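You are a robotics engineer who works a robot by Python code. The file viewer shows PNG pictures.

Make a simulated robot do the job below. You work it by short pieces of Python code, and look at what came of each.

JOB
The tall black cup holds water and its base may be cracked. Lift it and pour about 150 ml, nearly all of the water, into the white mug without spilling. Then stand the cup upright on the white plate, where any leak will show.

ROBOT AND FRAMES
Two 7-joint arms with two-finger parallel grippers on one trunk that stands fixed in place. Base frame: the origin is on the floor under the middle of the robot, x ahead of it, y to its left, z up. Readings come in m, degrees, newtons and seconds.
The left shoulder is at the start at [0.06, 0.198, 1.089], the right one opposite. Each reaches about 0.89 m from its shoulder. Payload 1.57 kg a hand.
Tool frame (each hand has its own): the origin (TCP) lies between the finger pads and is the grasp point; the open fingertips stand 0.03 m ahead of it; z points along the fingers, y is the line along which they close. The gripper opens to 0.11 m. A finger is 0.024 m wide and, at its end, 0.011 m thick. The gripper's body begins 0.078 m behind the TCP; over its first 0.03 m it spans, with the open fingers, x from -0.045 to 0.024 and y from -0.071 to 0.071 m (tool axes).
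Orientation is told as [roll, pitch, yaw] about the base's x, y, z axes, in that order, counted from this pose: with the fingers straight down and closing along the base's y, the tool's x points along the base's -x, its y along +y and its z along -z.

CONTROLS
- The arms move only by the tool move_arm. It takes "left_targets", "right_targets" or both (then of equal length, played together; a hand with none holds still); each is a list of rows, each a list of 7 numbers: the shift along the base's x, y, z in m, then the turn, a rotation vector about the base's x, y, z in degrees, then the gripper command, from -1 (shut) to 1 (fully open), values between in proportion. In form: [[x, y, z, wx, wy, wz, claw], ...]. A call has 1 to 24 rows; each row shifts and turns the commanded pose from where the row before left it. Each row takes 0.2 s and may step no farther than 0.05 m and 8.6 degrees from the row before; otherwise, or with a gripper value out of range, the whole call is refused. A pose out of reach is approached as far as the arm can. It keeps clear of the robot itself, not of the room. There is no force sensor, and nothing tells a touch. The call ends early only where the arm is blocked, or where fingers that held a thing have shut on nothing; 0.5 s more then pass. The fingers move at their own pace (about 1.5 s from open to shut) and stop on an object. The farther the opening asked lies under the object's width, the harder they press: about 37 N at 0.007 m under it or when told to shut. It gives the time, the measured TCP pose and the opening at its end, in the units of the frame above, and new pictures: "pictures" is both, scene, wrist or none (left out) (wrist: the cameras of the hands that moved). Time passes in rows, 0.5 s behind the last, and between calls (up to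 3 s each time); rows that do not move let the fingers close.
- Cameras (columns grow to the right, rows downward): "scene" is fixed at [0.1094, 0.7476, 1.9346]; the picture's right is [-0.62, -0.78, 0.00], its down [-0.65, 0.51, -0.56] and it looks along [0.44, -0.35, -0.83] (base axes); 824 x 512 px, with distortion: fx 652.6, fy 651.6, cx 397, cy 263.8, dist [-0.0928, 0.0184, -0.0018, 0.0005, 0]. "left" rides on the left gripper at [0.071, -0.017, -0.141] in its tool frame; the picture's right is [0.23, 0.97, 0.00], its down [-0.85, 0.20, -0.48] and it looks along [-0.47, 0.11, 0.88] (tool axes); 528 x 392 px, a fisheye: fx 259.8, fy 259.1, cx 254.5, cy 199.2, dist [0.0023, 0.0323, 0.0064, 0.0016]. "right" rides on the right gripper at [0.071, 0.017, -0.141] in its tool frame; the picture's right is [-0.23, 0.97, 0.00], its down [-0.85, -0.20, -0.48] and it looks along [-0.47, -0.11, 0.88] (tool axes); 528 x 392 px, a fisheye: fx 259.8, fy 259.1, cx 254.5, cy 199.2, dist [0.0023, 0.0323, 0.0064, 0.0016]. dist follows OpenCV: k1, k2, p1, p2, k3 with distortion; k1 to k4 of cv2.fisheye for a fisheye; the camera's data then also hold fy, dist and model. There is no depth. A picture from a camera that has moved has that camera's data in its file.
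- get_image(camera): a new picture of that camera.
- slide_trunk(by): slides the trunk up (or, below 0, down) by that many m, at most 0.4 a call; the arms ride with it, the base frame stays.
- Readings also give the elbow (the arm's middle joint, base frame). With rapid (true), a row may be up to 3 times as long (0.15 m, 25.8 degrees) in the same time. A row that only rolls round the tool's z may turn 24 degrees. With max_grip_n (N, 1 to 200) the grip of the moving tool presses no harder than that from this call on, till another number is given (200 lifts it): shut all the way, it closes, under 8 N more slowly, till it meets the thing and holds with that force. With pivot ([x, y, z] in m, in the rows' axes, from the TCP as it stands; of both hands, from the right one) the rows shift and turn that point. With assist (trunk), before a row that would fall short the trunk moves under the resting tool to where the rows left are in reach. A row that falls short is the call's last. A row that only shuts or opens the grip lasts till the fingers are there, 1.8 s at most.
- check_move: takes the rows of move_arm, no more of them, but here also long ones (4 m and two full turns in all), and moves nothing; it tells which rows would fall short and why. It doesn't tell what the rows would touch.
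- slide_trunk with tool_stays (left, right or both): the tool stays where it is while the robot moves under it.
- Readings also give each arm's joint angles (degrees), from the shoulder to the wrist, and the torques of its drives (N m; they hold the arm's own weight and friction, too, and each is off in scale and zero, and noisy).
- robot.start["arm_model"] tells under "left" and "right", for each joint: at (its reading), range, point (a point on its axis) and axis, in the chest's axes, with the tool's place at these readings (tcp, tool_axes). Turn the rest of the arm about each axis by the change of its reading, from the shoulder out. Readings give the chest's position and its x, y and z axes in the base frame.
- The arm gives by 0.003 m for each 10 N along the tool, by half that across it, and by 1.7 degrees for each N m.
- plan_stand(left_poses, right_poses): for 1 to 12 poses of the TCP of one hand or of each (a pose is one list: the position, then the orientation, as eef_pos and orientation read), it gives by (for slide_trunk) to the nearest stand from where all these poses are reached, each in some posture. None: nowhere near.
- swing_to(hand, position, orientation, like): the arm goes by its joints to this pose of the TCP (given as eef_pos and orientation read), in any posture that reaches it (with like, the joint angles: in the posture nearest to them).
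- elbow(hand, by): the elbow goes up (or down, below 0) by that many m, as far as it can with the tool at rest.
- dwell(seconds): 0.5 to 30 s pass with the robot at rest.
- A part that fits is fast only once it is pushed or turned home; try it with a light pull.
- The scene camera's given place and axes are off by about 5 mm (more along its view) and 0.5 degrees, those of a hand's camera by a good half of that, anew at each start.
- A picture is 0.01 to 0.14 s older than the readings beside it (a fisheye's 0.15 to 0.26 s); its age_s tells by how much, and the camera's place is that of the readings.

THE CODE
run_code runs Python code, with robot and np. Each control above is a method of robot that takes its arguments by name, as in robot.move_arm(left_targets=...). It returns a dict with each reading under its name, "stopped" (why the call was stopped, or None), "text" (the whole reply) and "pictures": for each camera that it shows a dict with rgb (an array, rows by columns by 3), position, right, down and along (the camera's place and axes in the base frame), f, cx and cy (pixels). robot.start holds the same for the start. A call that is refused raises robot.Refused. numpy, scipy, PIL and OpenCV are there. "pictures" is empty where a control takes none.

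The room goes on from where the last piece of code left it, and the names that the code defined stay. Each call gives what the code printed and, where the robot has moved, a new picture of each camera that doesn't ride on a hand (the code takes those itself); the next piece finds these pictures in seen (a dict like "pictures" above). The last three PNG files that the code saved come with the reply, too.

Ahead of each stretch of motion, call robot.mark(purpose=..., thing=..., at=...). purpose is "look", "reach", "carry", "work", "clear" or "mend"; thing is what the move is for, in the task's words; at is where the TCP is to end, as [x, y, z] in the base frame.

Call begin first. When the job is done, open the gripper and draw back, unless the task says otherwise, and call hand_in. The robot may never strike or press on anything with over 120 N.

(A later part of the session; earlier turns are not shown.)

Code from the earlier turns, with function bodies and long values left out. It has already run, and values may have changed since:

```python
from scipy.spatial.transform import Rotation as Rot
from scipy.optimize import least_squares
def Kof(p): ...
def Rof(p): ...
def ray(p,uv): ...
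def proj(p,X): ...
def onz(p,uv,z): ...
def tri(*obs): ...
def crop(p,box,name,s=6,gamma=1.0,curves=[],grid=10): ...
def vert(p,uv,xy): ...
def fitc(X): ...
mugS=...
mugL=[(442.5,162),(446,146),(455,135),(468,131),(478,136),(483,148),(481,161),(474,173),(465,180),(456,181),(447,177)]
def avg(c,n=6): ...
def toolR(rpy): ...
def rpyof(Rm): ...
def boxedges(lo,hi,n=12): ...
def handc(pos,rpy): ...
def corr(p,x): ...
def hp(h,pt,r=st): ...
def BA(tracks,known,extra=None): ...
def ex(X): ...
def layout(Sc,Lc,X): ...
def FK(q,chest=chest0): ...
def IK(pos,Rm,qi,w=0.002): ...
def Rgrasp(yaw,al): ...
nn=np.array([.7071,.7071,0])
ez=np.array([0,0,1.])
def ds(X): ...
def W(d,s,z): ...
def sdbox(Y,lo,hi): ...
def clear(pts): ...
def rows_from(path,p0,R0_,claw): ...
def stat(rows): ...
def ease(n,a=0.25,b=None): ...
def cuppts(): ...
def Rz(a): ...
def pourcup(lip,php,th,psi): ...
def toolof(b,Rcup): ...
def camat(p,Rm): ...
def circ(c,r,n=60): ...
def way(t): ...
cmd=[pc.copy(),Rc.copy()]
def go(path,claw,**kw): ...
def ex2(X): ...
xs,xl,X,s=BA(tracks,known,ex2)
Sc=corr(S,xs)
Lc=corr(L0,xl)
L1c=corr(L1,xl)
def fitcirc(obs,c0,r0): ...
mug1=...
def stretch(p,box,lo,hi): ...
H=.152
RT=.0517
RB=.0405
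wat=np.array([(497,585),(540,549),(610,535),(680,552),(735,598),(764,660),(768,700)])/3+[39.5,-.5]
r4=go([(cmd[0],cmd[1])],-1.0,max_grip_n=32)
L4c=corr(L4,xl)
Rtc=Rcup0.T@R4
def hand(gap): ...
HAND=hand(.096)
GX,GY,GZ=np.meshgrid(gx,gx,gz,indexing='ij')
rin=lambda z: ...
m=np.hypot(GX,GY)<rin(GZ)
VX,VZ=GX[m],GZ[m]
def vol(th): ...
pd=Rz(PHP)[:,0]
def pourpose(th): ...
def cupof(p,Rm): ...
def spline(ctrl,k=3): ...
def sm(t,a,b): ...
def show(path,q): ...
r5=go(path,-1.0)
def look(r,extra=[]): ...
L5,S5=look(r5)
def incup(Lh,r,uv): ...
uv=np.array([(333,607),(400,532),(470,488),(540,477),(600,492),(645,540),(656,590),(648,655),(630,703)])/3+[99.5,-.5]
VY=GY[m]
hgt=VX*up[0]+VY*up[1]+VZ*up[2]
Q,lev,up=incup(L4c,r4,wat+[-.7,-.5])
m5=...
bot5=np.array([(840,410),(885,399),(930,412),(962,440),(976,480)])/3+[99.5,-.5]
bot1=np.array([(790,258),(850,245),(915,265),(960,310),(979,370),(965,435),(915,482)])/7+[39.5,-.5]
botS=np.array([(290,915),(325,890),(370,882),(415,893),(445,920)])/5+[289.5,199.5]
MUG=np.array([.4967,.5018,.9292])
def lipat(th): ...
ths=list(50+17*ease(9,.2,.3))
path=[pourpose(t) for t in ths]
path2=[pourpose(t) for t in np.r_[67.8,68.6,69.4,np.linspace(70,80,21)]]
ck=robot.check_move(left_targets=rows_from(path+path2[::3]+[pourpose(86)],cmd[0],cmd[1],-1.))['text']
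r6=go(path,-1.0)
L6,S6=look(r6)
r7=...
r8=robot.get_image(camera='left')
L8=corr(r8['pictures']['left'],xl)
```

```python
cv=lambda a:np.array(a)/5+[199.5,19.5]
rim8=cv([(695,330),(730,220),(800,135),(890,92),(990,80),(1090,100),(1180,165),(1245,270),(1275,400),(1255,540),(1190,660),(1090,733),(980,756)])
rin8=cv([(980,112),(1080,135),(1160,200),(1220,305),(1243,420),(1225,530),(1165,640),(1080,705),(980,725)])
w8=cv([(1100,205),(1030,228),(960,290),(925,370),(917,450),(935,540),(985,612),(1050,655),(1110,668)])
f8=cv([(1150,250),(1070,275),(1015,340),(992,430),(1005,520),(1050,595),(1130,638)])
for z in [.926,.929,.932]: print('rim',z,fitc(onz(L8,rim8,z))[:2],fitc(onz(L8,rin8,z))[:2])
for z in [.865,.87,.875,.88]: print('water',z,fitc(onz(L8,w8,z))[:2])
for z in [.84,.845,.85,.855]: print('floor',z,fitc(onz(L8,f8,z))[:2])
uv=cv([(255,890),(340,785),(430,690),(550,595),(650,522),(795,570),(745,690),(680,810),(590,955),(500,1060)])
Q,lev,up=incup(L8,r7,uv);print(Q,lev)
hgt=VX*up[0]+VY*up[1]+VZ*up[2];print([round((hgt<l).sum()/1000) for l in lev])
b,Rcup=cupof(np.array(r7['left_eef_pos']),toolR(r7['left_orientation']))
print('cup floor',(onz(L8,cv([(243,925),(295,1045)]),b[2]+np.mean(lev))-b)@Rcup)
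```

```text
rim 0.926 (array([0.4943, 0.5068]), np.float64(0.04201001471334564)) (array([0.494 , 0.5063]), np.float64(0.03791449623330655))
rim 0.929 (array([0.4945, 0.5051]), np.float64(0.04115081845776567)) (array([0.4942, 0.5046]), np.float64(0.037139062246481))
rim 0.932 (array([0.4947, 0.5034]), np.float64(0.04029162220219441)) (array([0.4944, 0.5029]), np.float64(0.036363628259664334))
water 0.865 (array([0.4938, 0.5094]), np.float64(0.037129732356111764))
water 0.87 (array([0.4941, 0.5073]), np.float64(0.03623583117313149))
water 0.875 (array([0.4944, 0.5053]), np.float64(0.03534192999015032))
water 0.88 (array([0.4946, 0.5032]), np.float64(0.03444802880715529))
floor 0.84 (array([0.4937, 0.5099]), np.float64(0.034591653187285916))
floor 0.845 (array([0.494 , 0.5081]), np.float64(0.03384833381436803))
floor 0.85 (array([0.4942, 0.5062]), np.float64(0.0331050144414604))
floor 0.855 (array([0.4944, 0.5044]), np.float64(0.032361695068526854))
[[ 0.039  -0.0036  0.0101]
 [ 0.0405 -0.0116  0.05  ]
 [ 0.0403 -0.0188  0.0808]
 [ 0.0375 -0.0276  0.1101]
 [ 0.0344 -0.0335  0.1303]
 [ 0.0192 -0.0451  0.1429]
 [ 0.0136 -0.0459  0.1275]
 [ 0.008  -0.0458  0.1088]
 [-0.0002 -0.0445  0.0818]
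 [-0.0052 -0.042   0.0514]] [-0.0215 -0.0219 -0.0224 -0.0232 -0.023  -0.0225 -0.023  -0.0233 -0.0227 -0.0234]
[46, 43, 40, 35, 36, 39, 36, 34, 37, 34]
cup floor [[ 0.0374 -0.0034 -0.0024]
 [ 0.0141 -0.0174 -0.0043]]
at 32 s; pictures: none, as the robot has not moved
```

```python
uv6=np.array([(352,622),(390,555),(450,487),(520,437),(600,397),(670,387),(720,402),(740,450),(735,520),(715,585),(680,645),(637,702)])/3+[99.5,-.5]
Q,lev,up=incup(L6,r6,uv6);hgt=VX*up[0]+VY*up[1]+VZ*up[2];print(Q[:,2],lev,[round((hgt<l).sum()/1000) for l in lev])
Q,lev,up=incup(Sc,r4,np.array([(184,263),(192,258.3),(203,255.8)]));print(Q)
uv5=np.array([(333,607),(400,532),(470,488),(540,477),(600,492),(645,540),(656,590),(648,655),(630,703)])/3+[99.5,-.5]
views=[(L4c,r4,wat+[-.7,-.5]),(L5,r5,uv5),(L6,r6,uv6),(L8,r7,uv)]
def V(l,up,r0,r1,z0):
    z=np.linspace(z0,H,3000);r=r0+(r1-r0)*z/H;s_=max(np.hypot(up[0],up[1]),.02);a=np.clip((l-z*up[2])/s_/r,-1,1)
    return np.trapezoid(r*r*(np.arccos(-a)+a*np.sqrt(1-a*a)),z)*1e6
def f(x,pr=False):
    r0,r1,z0,ox,oy=x[:5];out=[];vs=[]
    for (Lh,r,u_),l in zip(views,x[5:]):
        b,Rcup=cupof(np.array(r['left_eef_pos']),toolR(r['left_orientation']))
        Q=(onz(Lh,u_,b[2]+l)-b)@Rcup;w=1-Q[:,2]/H
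        out.append((np.hypot(Q[:,0]-ox*w,Q[:,1]-oy*w)-(r0+(r1-r0)*Q[:,2]/H))/.0005)
        up=Rcup[2].copy();k=up[0]*ox+up[1]*oy;up[2]-=k/H;vs.append(V(l-k,up,r0,r1,z0))
    Q=(onz(L8,cv([(243,925),(295,1045)]),b[2]+l)-b)@Rcup
    if pr: print('volumes',vs,Q[:,2])
    return np.r_[np.concatenate(out),(Q[:,2]-z0)/.002,(vs[0]-vs[1])/2,(vs[2]-vs[1])/2,ox/.001,oy/.001]
s=least_squares(f,[.0385,.0497,.006,0,0,.04,.024,.005,-.0225],x_scale=.001);print(s.x,np.sqrt((s.fun**2).mean()));_=f(s.x,True)
```

```text
[0.0017 0.0336 0.0641 0.088  0.1104 0.1244 0.1312 0.1284 0.1193 0.1087 0.0947 0.0787] [0.0089 0.0106 0.0097 0.0076 0.0069 0.0064 0.0066 0.0059 0.0054 0.0057 0.0054 0.0057] [176, 193, 185, 163, 157, 153, 154, 148, 143, 146, 143, 146]
[[nan nan nan]
 [nan nan nan]
 [nan nan nan]]
[ 0.0391  0.0485  0.0016  0.0015  0.0001  0.0394  0.0231  0.0081 -0.0224] 1.5481929314695058
volumes [np.float64(193.45773195371927), np.float64(189.43146161860344), np.float64(184.0600504738146), np.float64(44.621908742067376)] [-0.0019 -0.0038]
at 32 s; pictures: none, as the robot has not moved
```

```python
r9=go([pourpose(t) for t in np.linspace(80,83.3,8)[1:]]+[pourpose(83.3)]*8,-1.0,pictures='wrist')
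L9=corr(r9['pictures']['left'],xl)
crop(L9,(200,20,490,260),'a.png',s=5,grid=10,gamma=.8)
```

```text
rows 15 max step 0.0005 max turn 0.47
{'stopped': None, 'clock': 39.1, 'left_eef_pos': [0.4343, 0.5356, 0.9976], 'left_orientation': [-59.1, -11.3, 175.2], 'left_finger_gap': 0.0959, 'left_joint angles': [-13.7, 21.1, -33.6, 116.3, -85.9, 63.1, -149.1], 'left_joint torques': [-4.08, -9.86, 0.81, -6.31, -1.07, 1.06, -0.01], 'left_elbow': [0.1963, 0.2804, 1.3511], 'chest position': [0.0027, 0.0012, 1.0892]}
cmd [0.4351 0.5364 0.9945] [-59.0718 -11.3185 175.1447]
at 40 s; pictures: scene, a.png
```

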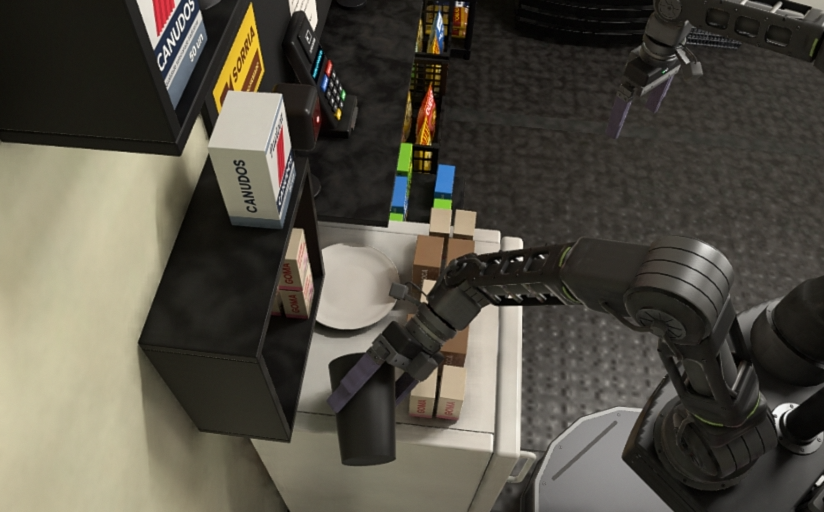

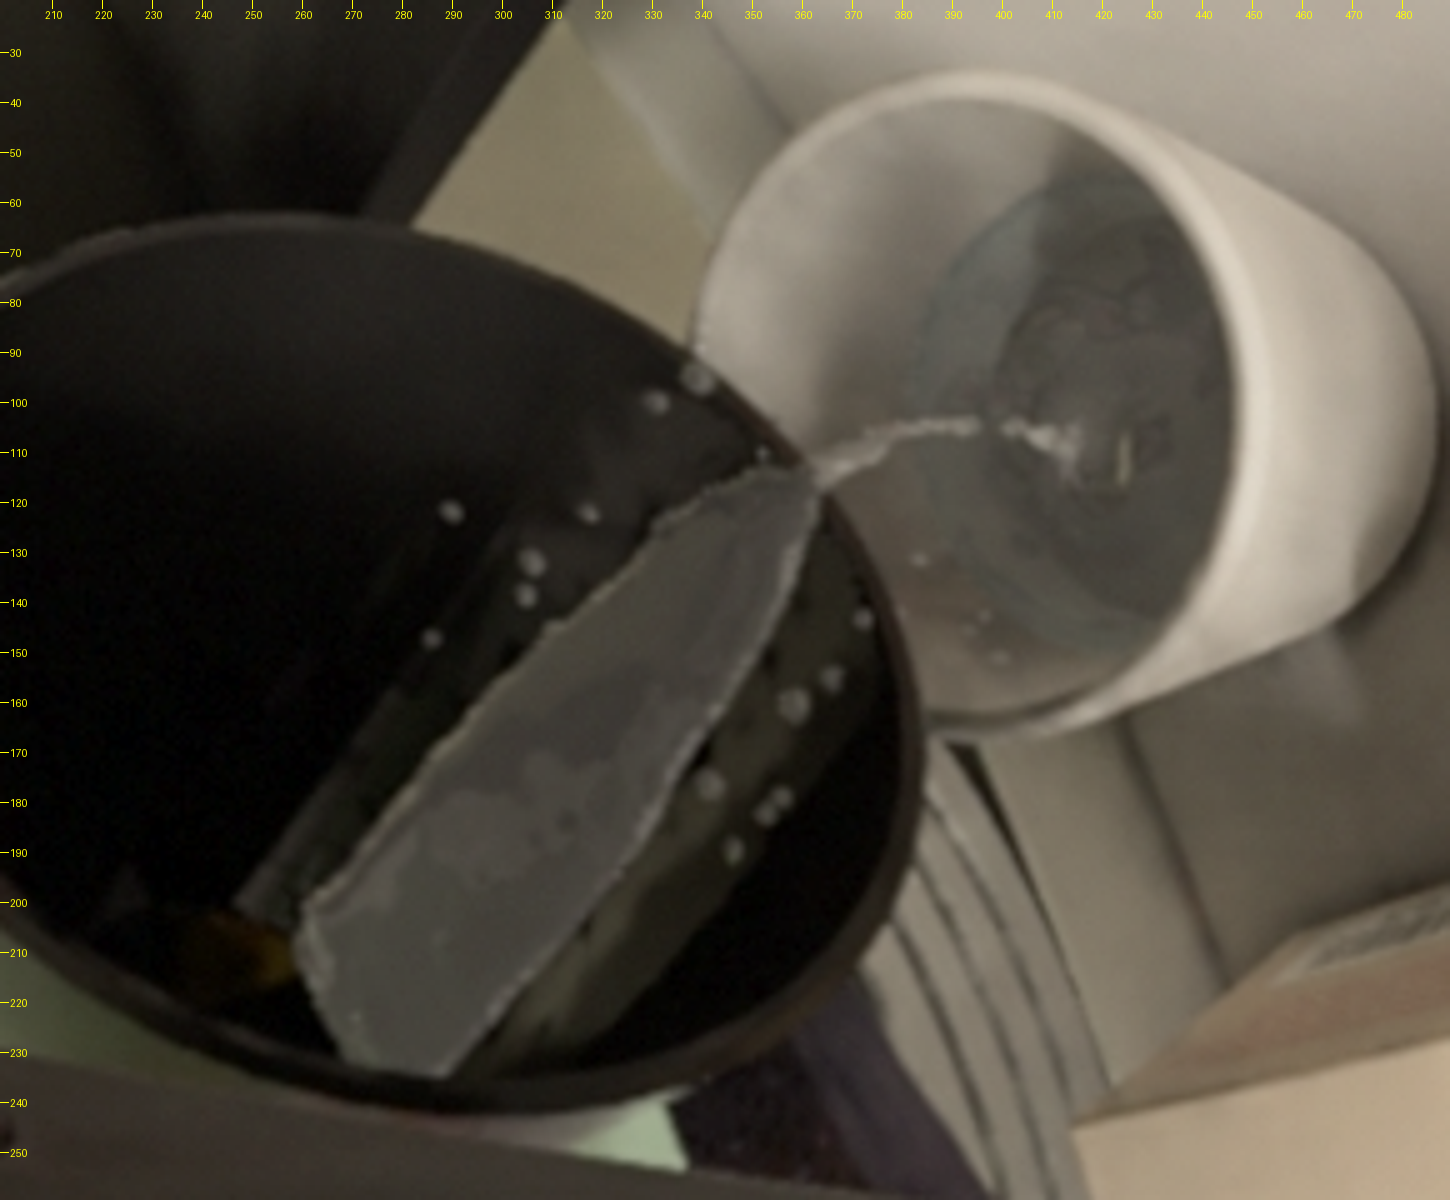

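```python
L10=corr(robot.get_image(camera='left')['pictures']['left'],xl)
crop(L10,(200,20,490,260),'a.png',s=5,grid=10,gamma=.8)
def mugm(Lh,rim,**cs):
    s=least_squares(lambda x:np.linalg.norm(onz(Lh,rim,x[2])[:,:2]-x[:2],axis=1)-.040,MUG);c=s.x;print('rim',c)
    for k,u_ in cs.items():
        s=least_squares(lambda x:np.linalg.norm(onz(Lh,u_,c[2]-x[0])[:,:2]-c[:2],axis=1)-x[1],[.05,.035]);print('  ',k,'below rim, radius',s.x,s.fun.std().round(4))
    return c
c3=lambda a:np.array(a)/3+[99.5,-.5]
mugm(L8,rim8,inner=rin8,water=w8,floor=f8,outerbase=cv([(1330,255),(1385,340),(1413,440),(1398,540),(1340,625)]))
c6=mugm(L6,c3([(724,272),(750,222),(810,174),(885,154),(960,168),(1025,215),(1062,285),(1066,360),(1040,440),(980,500),(890,524)]),floor=c3([(1040,310),(1000,285),(955,278),(905,298),(875,340),(863,395),(878,450),(925,488)]),outerbase=c3([(1082,340),(1091,390),(1082,440),(1050,480)]))
mugm(L1c,np.array(mug1),floor=bot1);mugm(Sc,np.array(mugS),floor=botS)
rim9=cv([(695,320),(730,215),(800,128),(890,83),(990,69),(1090,93),(1180,160),(1245,270),(1273,400),(1255,530),(1190,650),(1090,722),(980,743)])
mugm(L9,rim9,water=cv([(1110,175),(1030,195),(965,245),(925,320),(912,410),(930,505),(980,585),(1050,637),(1120,652)]))
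crop(L6,(330,40,480,190),'b.png',s=7,gamma=.8)
crop(L5,(350,85,450,205),'c.png',s=8,gamma=.8)
```

```text
rim [0.4948 0.5028 0.933 ]
   inner below rim, radius [0.0009 0.0362] 0.0003
   water below rim, radius [0.0522 0.0343] 0.0003
   floor below rim, radius [0.0738 0.0318] 0.0003
   outerbase below rim, radius [0.0754 0.0398] 0.0004
rim [0.495  0.5027 0.9317]
   floor below rim, radius [0.0834 0.033 ] 0.0005
   outerbase below rim, radius [0.0787 0.0387] 0.0004
rim [0.4967 0.5004 0.9299]
   floor below rim, radius [0.0851 0.0333] 0.0004
rim [0.4984 0.5    0.9264]
   floor below rim, radius [0.0861 0.0336] 0.0007
rim [0.4947 0.5028 0.9308]
   water below rim, radius [0.0463 0.0341] 0.0002
at 43 s; pictures: a.png, b.png, c.png
```

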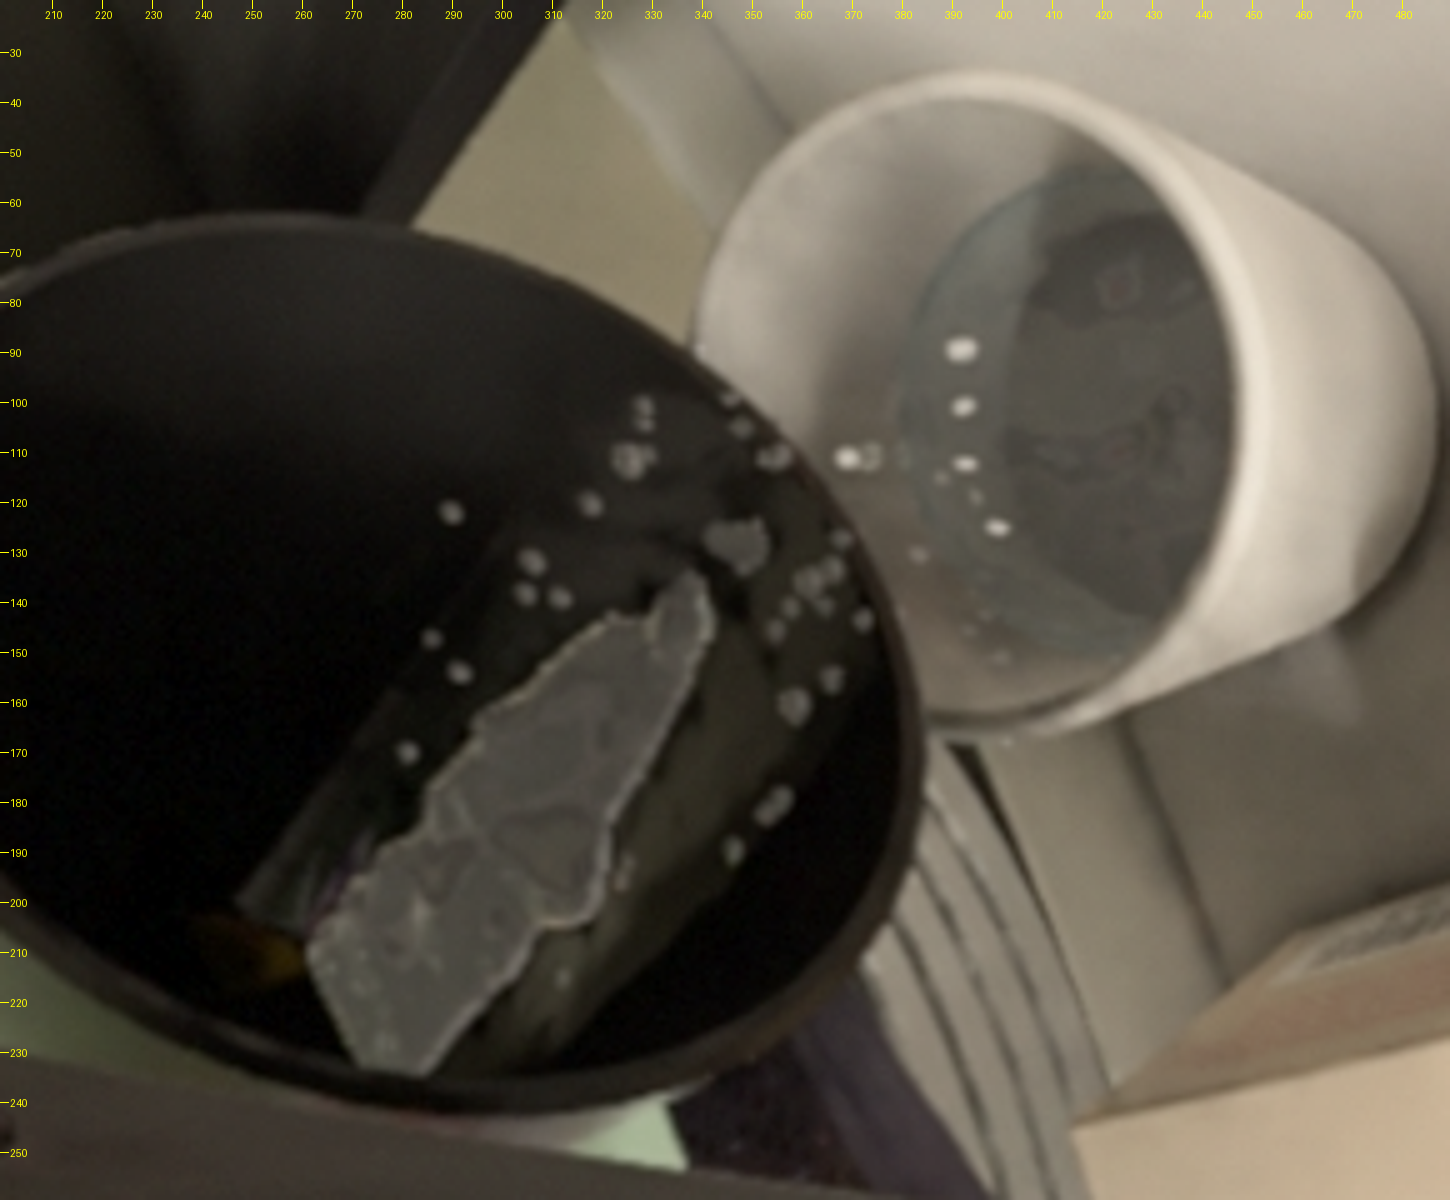

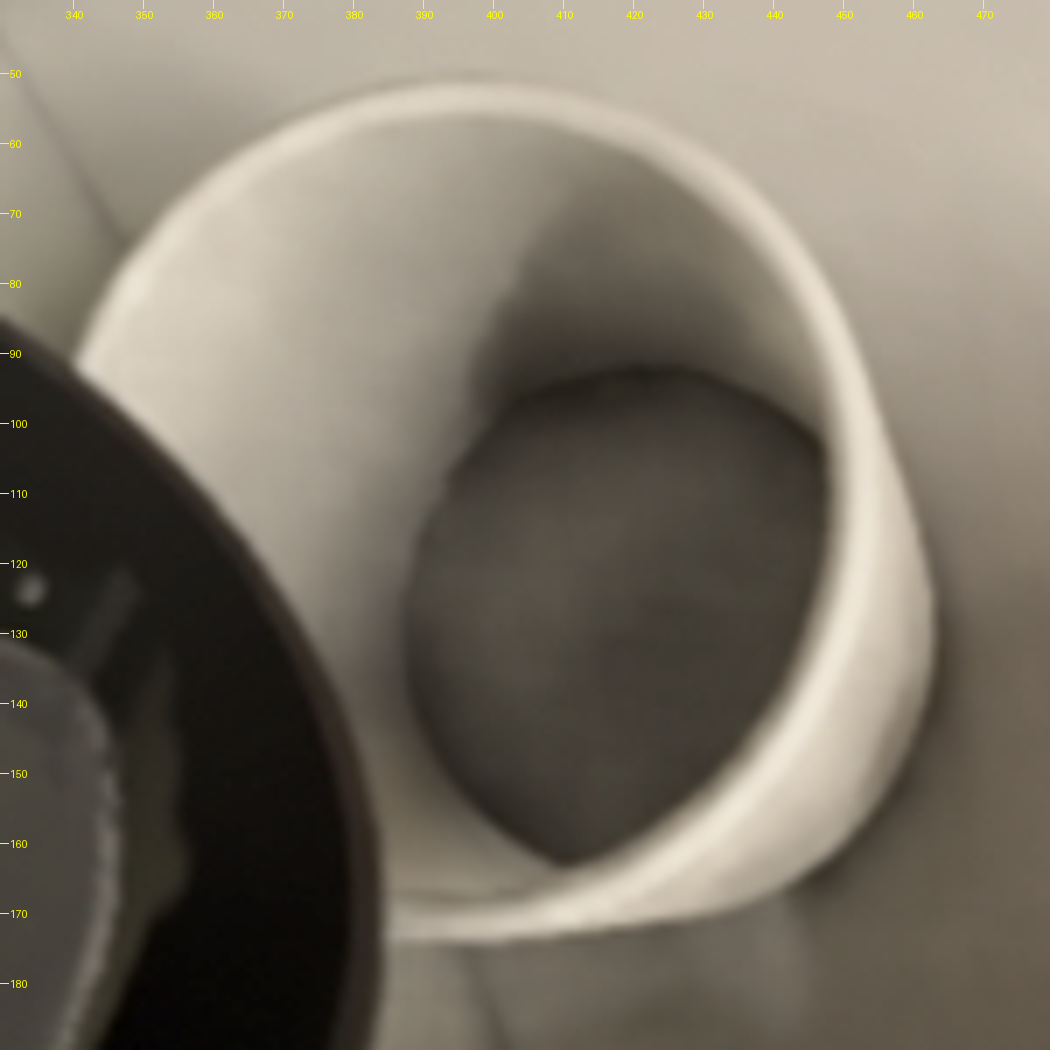

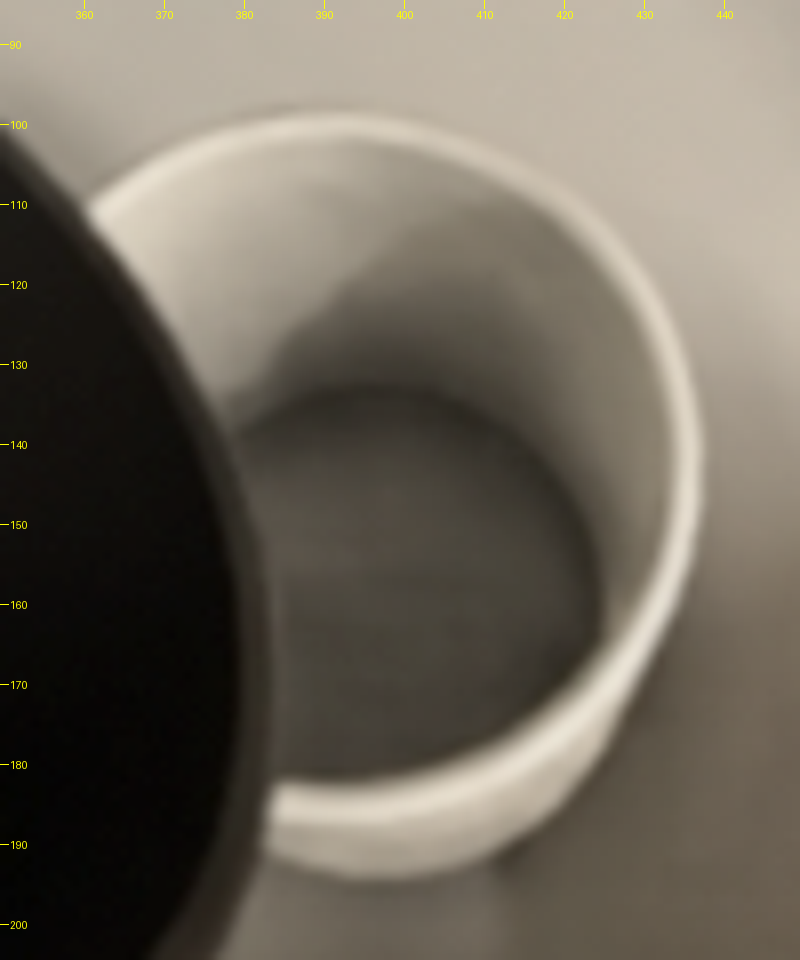

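```python
mugm(L10,rim9,water=cv([(1105,165),(1025,183),(955,237),(912,315),(898,410),(917,510),(970,590),(1045,645),(1110,660)]))
fl1=np.array([(300,300),(370,268),(445,260),(520,278),(580,330),(610,410),(600,510),(550,595),(470,650),(390,658)])/8+[169.5,89.5]
flS=np.array([(200,300),(280,255),(370,243),(460,265),(530,320),(560,400),(200,550),(290,592),(400,590),(150,480)])/8+[304.5,234.5]
print('plate floor',fitcirc([(L1c,fl1),(Sc,flS)],[.694,.389,.84],.05))
PL=W(.7535,-.2240,.841);YP=48
ax=np.cross(ez,pd)
pA=[pourpose(t) for t in [82,79.5,76,72,67.5,62.5,57]]
hov,Rh=toolof(PL+ez*.018-nn*.004,Rz(YP))
p0=pA[-1][0];print(ds(p0),ds(hov))
sp=spline([p0,p0+W(0,-.001,.04),W(.688,.075,1.075),W(.705,-.02,1.072),W(.722,-.13,1.055),W(.735,-.222,1.01),hov])
n=29;pB=[]
v=np.minimum(1,np.minimum(.6+np.arange(n)*.06,(n-np.arange(n)-.5)/8));tt=np.cumsum(v)/v.sum()
for i,t in enumerate(tt):
    th=57*max(0,1-(i+1)/13)**1.4;yaw=25+(YP-25)*sm(i+1,3,20)
    pB.append((sp(t),Rot.from_rotvec(ax*np.radians(th)).as_matrix()@Rz(yaw)@Rtc))
show(pA+pB,np.array(r9['left_joint angles']))
stat(rows_from(pA+pB,cmd[0],cmd[1],-1.))
print(robot.check_move(left_targets=rows_from((pA+pB)[1::2]+[toolof(PL,Rz(YP))],cmd[0],cmd[1],-1.))['text'])
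p,Rm=toolof(PL,Rz(YP));print(clear(hand(.11)@Rm.T+p),clear(cuppts()+PL))
```

```text
rim [0.4947 0.5028 0.9308]
   water below rim, radius [0.0436 0.035 ] 0.0002
plate floor (array([0.6891, 0.3904, 0.8494, 0.052 ]), np.float64(0.7238561120932756))
[0.6839 0.0864 1.0038] [ 0.7441 -0.2242  0.9575]
[0.687 0.073 0.994] tilt 82 ('handle', 0.016) ('mug', 0.016) [ -13.   22.  -34.  116.  -86.   62. -148.] 0.0
[0.686 0.075 0.992] tilt 80 ('handle', 0.015) ('mug', 0.015) [ -13.   20.  -34.  117.  -87.   60. -147.] 0.0
[0.686 0.077 0.989] tilt 76 ('handle', 0.013) ('handle', 0.013) [ -12.   18.  -34.  118.  -87.   57. -145.] 0.01
[0.685 0.08  0.988] tilt 72 ('handle', 0.013) ('handle', 0.011) [ -12.   16.  -34.  120.  -89.   55. -143.] 0.01
[0.685 0.082 0.986] tilt 68 ('handle', 0.012) ('handle', 0.009) [ -11.   13.  -35.  121.  -90.   52. -140.] 0.01
[0.684 0.085 0.993] tilt 63 ('handle', 0.016) ('handle', 0.015) [ -11.    9.  -35.  123.  -90.   49. -139.] 0.01
[0.684 0.086 1.004] tilt 57 ('mug', 0.021) ('handle', 0.022) [ -11.    4.  -35.  124.  -90.   46. -139.] 0.01
[0.684 0.086 1.014] tilt 51 ('mug', 0.03) ('handle', 0.026) [ -11.   -1.  -35.  125.  -90.   43. -139.] 0.01
[0.684 0.085 1.026] tilt 45 ('mug', 0.042) ('handle', 0.029) [ -10.   -5.  -36.  125.  -89.   40. -139.] 0.01
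[0.685 0.083 1.038] tilt 39 ('mug', 0.053) ('handle', 0.03) [ -10.   -9.  -36.  126.  -87.   37. -140.] 0.01
[0.686 0.079 1.051] tilt 34 ('mug', 0.067) ('handle', 0.027) [ -11.  -12.  -36.  125.  -85.   35. -140.] 0.01
[0.688 0.07  1.062] tilt 29 ('shelf', 0.065) ('handle', 0.031) [ -11.  -13.  -36.  125.  -84.   33. -138.] 0.0
[0.691 0.056 1.069] tilt 24 ('shelf', 0.063) ('mug', 0.035) [ -12.  -14.  -36.  125.  -85.   31. -133.] 0.02
[0.694 0.039 1.071] tilt 19 ('shelf', 0.061) ('mug', 0.035) [ -12.  -13.  -35.  125.  -88.   29. -125.] 0.03
[0.697 0.022 1.072] tilt 15 ('shelf', 0.06) ('mug', 0.037) [ -13.  -11.  -35.  126.  -93.   28. -115.] 0.04
[0.7   0.005 1.072] tilt 11 ('shelf', 0.058) ('mug', 0.038) [ -13.   -9.  -34.  126.  -98.   27. -105.] 0.05
[ 0.703 -0.012  1.071] tilt 7 ('shelf', 0.057) ('mug', 0.038) [ -14.   -7.  -34.  125. -103.   27.  -94.] 0.05
[ 0.706 -0.03   1.069] tilt 4 ('shelf', 0.056) ('shelf', 0.039) [ -15.   -4.  -34.  125. -107.   28.  -84.] 0.04
[ 0.709 -0.047  1.067] tilt 2 ('shelf', 0.055) ('shelf', 0.037) [ -16.   -1.  -33.  124. -109.   29.  -77.] 0.03
[ 0.712 -0.064  1.064] tilt 0 ('shelf', 0.054) ('shelf', 0.034) [ -17.    2.  -32.  123. -109.   31.  -72.] 0.01
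[ 0.714 -0.081  1.061] tilt 0 ('shelf', 0.053) ('shelf', 0.032) [ -18.    6.  -31.  120. -106.   34.  -70.] 0.01
[ 0.717 -0.098  1.057] tilt 0 ('shelf', 0.052) ('shelf', 0.029) [ -19.   10.  -30.  118. -104.   36.  -69.] 0.01
[ 0.719 -0.115  1.053] tilt 0 ('shelf', 0.051) ('shelf', 0.026) [ -19.   14.  -29.  115. -101.   37.  -68.] 0.01
[ 0.722 -0.131  1.048] tilt 0 ('shelf', 0.048) ('shelf', 0.024) [-20.  17. -28. 112. -98.  39. -68.] 0.01
[ 0.724 -0.148  1.042] tilt 0 ('shelf', 0.045) ('shelf', 0.022) [-20.  21. -27. 109. -96.  40. -67.] 0.01
[ 0.727 -0.164  1.035] tilt 0 ('shelf', 0.045) ('shelf', 0.019) [-20.  24. -27. 106. -94.  41. -67.] 0.01
[ 0.729 -0.179  1.027] tilt 0 ('shelf', 0.044) ('shelf', 0.017) [-20.  28. -26. 104. -93.  41. -66.] 0.01
[ 0.732 -0.193  1.017] tilt 0 ('shelf', 0.042) ('shelf', 0.014) [-19.  31. -25. 101. -92.  41. -66.] 0.01
[ 0.735 -0.205  1.006] tilt 0 ('shelf', 0.039) ('shelf', 0.012) [-19.  34. -25.  99. -92.  41. -65.] 0.0
[ 0.737 -0.213  0.994] tilt 0 ('shelf', 0.037) ('shelf', 0.012) [-18.  36. -25.  98. -92.  41. -64.] 0.0
[ 0.739 -0.219  0.984] tilt 0 ('shelf', 0.034) ('shelf', 0.012) [-18.  38. -25.  96. -92.  40. -62.] 0.0
[ 0.741 -0.222  0.975] tilt 0 ('shelf', 0.033) ('shelf', 0.011) [-17.  40. -25.  96. -93.  40. -61.] 0.0
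[ 0.742 -0.223  0.967] tilt 0 ('shelf', 0.031) ('shelf', 0.011) [-17.  41. -25.  95. -94.  40. -60.] 0.0
[ 0.743 -0.224  0.962] tilt 0 ('shelf', 0.03) ('shelf', 0.01) [-17.  42. -25.  95. -94.  40. -59.] 0.0
[ 0.744 -0.224  0.959] tilt 0 ('b2', 0.029) ('shelf', 0.01) [-17.  42. -25.  95. -94.  39. -59.] 0.0
[ 0.744 -0.224  0.958] tilt 0 ('b2', 0.028) ('shelf', 0.01) [-17.  42. -25.  95. -94.  39. -59.] 0.0
rows 36 max step 0.0176 max turn 6.04
every row is in reach
('b2', 0.016) ('top', 0.005)
at 47 s; pictures: scene
```

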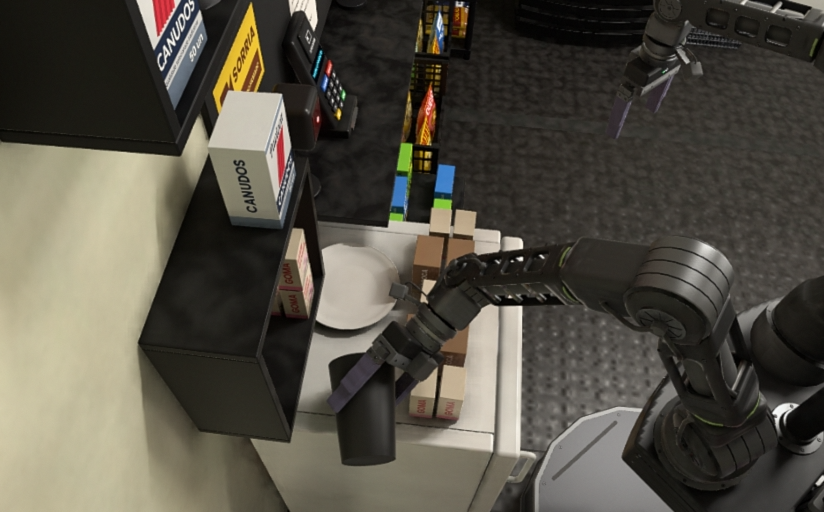

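```python
pA=[pourpose(t) for t in [82,79.5,76,72.5,70]]
hov,Rh=toolof(PL+ez*.022-nn*.005,Rz(YP))
p0=pA[-1][0]
sp=spline([p0,p0+W(0,.006,.05),W(.686,.082,1.078),W(.702,-.02,1.074),W(.718,-.13,1.058),W(.731,-.224,1.015),hov])
pB=[]
for i,t in enumerate(ease(24,.2,.3)):
    th=70*(1-sm(i+1,0,14));yaw=25+(YP-25)*sm(i+1,5,22)
    pB.append((sp(t),Rot.from_rotvec(ax*np.radians(th)).as_matrix()@Rz(yaw)@Rtc))
cl=[clear(cuppts()@cupof(p,Rm)[1].T+cupof(p,Rm)[0]) for p,Rm in pB];print(cl)
ch=[clear(HAND@Rm.T+p) for p,Rm in pB];print(min(ch,key=lambda c:c[1]))
rows=rows_from(pB,*pA[-1],-1.);stat(rows)
assert min(c[1] for c in cl+ch)>=.008 and np.linalg.norm(np.array(rows)[:,3:6],axis=1).max()<8.5
ra=go(pA,-1.)
robot.mark(purpose='carry',thing='tall black cup',at=[float(v) for v in toolof(PL,Rz(YP))[0]])
r11=go(pB,-1.)
L11=corr(avg('left',3),xl);S11=corr(avg('scene',4),xs)
b,Rcup=cupof(np.array(r11['left_eef_pos']),toolR(r11['left_orientation']));print(ds(b),Rcup[:,2])
edge=np.array([W(.8038,-.1932,z) for z in np.linspace(.913,1.224,30)])
crop(L11,(0,0,528,392),'a.png',s=3,grid=20,gamma=.5,curves=[circ([0,0,H],RT)@Rcup.T+b,edge])
crop(S11,(270,140,480,350),'b.png',s=6,gamma=.6,curves=[circ([0,0,H],RT)@Rcup.T+b,circ([0,0,0],RB)@Rcup.T+b,edge])
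```

```text
[('handle', 0.012), ('handle', 0.018), ('handle', 0.028), ('handle', 0.039), ('handle', 0.05), ('handle', 0.045), ('handle', 0.043), ('mug', 0.038), ('mug', 0.037), ('mug', 0.037), ('shelf', 0.038), ('shelf', 0.036), ('shelf', 0.033), ('shelf', 0.03), ('shelf', 0.026), ('shelf', 0.023), ('shelf', 0.019), ('shelf', 0.016), ('shelf', 0.015), ('shelf', 0.014), ('shelf', 0.013), ('shelf', 0.012), ('shelf', 0.011), ('shelf', 0.011)]
('handle', 0.013)
rows 24 max step 0.024 max turn 7.52
rows 5 max step 0.0036 max turn 3.5
{'stopped': None, 'clock': 49.0, 'left_eef_pos': [0.426, 0.5415, 0.9887], 'left_orientation': [-52.9, 0.4, 174.8], 'left_finger_gap': 0.0959, 'left_joint angles': [-12.0, 13.6, -34.4, 121.2, -89.3, 54.1, -141.4], 'left_joint torques': [-3.47, -7.89, 1.38, -6.93, -0.93, 0.75, -0.06], 'left_elbow': [0.1642, 0.2981, 1.364], 'chest position': [0.0023, 0.0014, 1.0892]}
cmd [0.4272 0.5416 0.9869] [-52.8419   0.4529 174.5511]
rows 24 max step 0.024 max turn 7.52
{'stopped': None, 'clock': 54.7, 'left_eef_pos': [0.6827, 0.3667, 0.9629], 'left_orientation': [-1.1, 56.5, -133.1], 'left_finger_gap': 0.0959, 'left_joint angles': [-15.8, 40.3, -22.9, 95.5, -94.4, 40.8, -60.1], 'left_joint torques': [-6.32, -15.24, 0.25, -7.95, -0.91, 0.75, 0.0], 'left_elbow': [0.2792, 0.2249, 1.306], 'chest position': [0.0018, -0.0007, 1.0893]}
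cmd [0.684  0.367  0.9615] [  -0.5   56.7 -132.6]
[ 0.747  -0.2227  0.8644] [ 0.0066 -0.0014  1.    ]
at 56 s; pictures: scene, a.png, b.png
```

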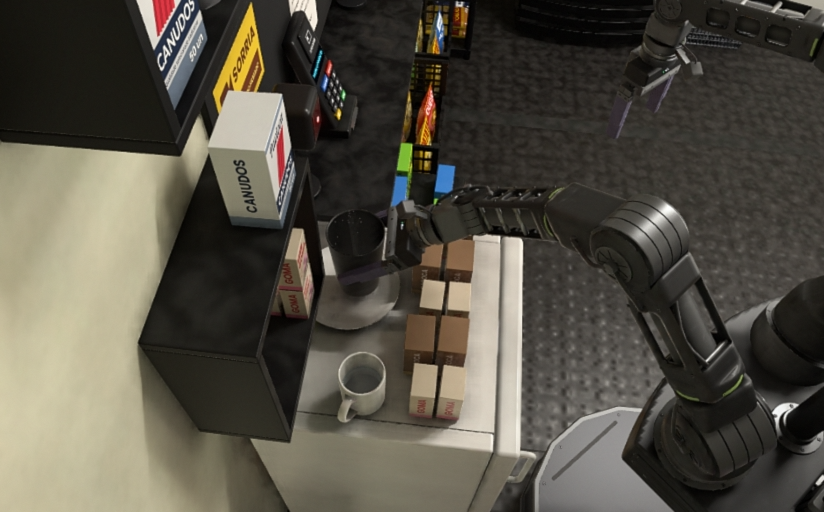

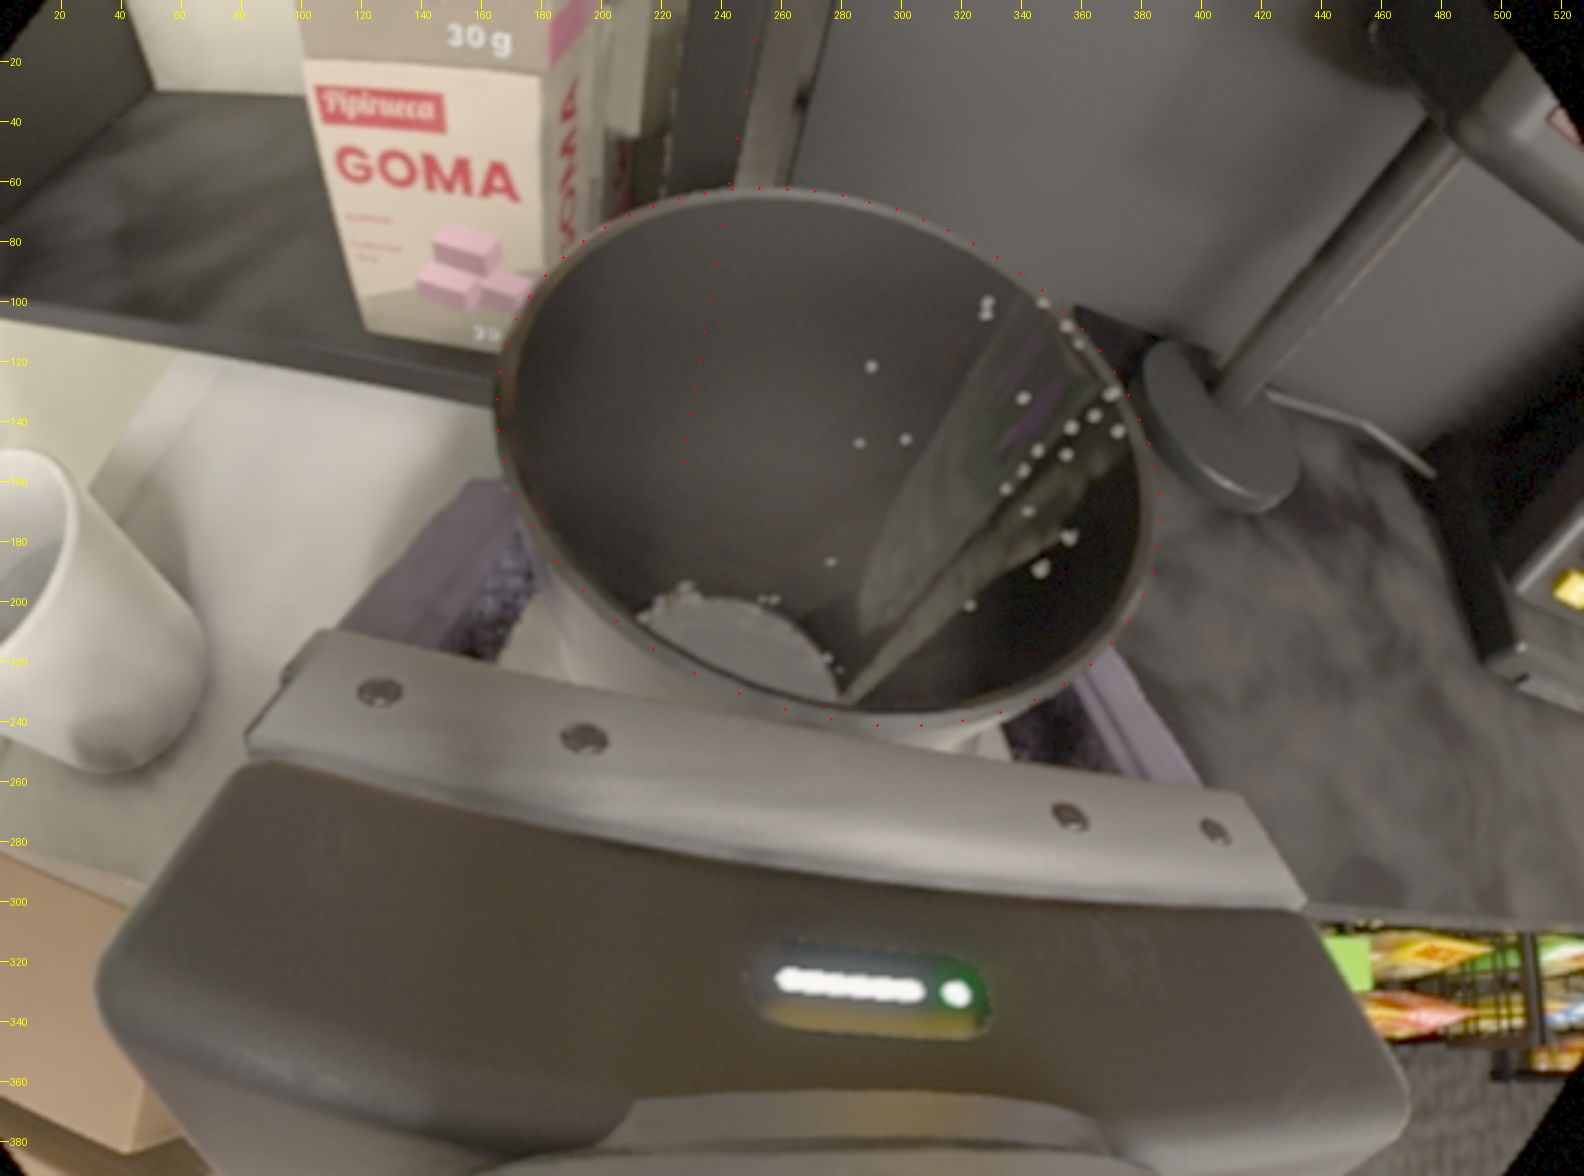

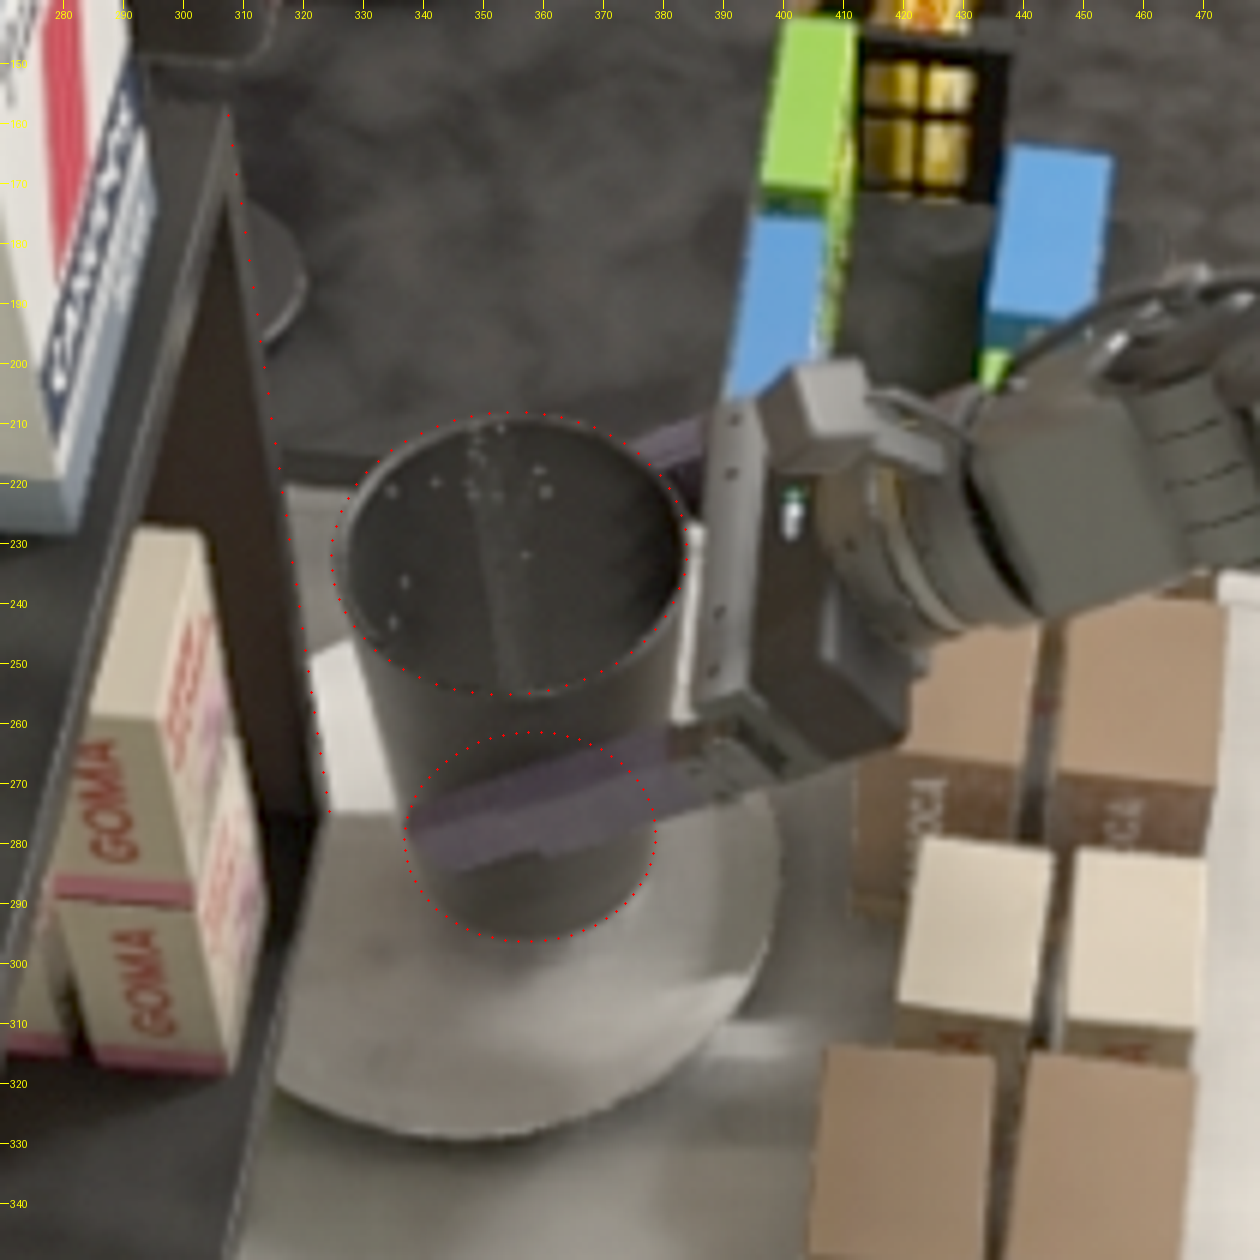

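```python
PL=W(.7545,-.2245,.841);pt,Rt=toolof(PL,Rz(YP));p0=cmd[0].copy();dl=pt-p0
r12=go([(p0+dl*np.array([min(1,1.4*t),min(1,1.4*t),t]),Rt) for t in ease(7,.2,.7)],-1.)
S12=corr(avg('scene',4),xs);L12=corr(avg('left',2),xl)
b,Rcup=cupof(np.array(r12['left_eef_pos']),toolR(r12['left_orientation']));print(ds(b),Rcup[:,2])
crop(L12,(0,0,528,392),'a.png',s=3,grid=20,gamma=.5,curves=[circ([0,0,H],RT)@Rcup.T+b,edge])
crop(S12,(300,190,450,340),'b.png',s=8,gamma=.7)
```

```text
rows 7 max step 0.006 max turn 0.0
{'stopped': None, 'clock': 57.5, 'left_eef_pos': [0.6878, 0.3696, 0.9421], 'left_orientation': [-1.1, 56.5, -133.2], 'left_finger_gap': 0.0959, 'left_joint angles': [-14.8, 43.4, -23.3, 94.4, -96.5, 39.7, -56.9], 'left_joint torques': [-6.57, -16.74, 0.17, -7.19, -0.92, 0.76, 0.04], 'left_elbow': [0.2902, 0.2243, 1.2949], 'chest position': [0.0019, -0.0007, 1.0893]}
cmd [0.6886 0.3709 0.9395] [  -0.5   56.7 -132.6]
[ 0.7527 -0.2243  0.8436] [ 0.0066 -0.0014  1.    ]
at 58 s; pictures: scene, a.png, b.png
```

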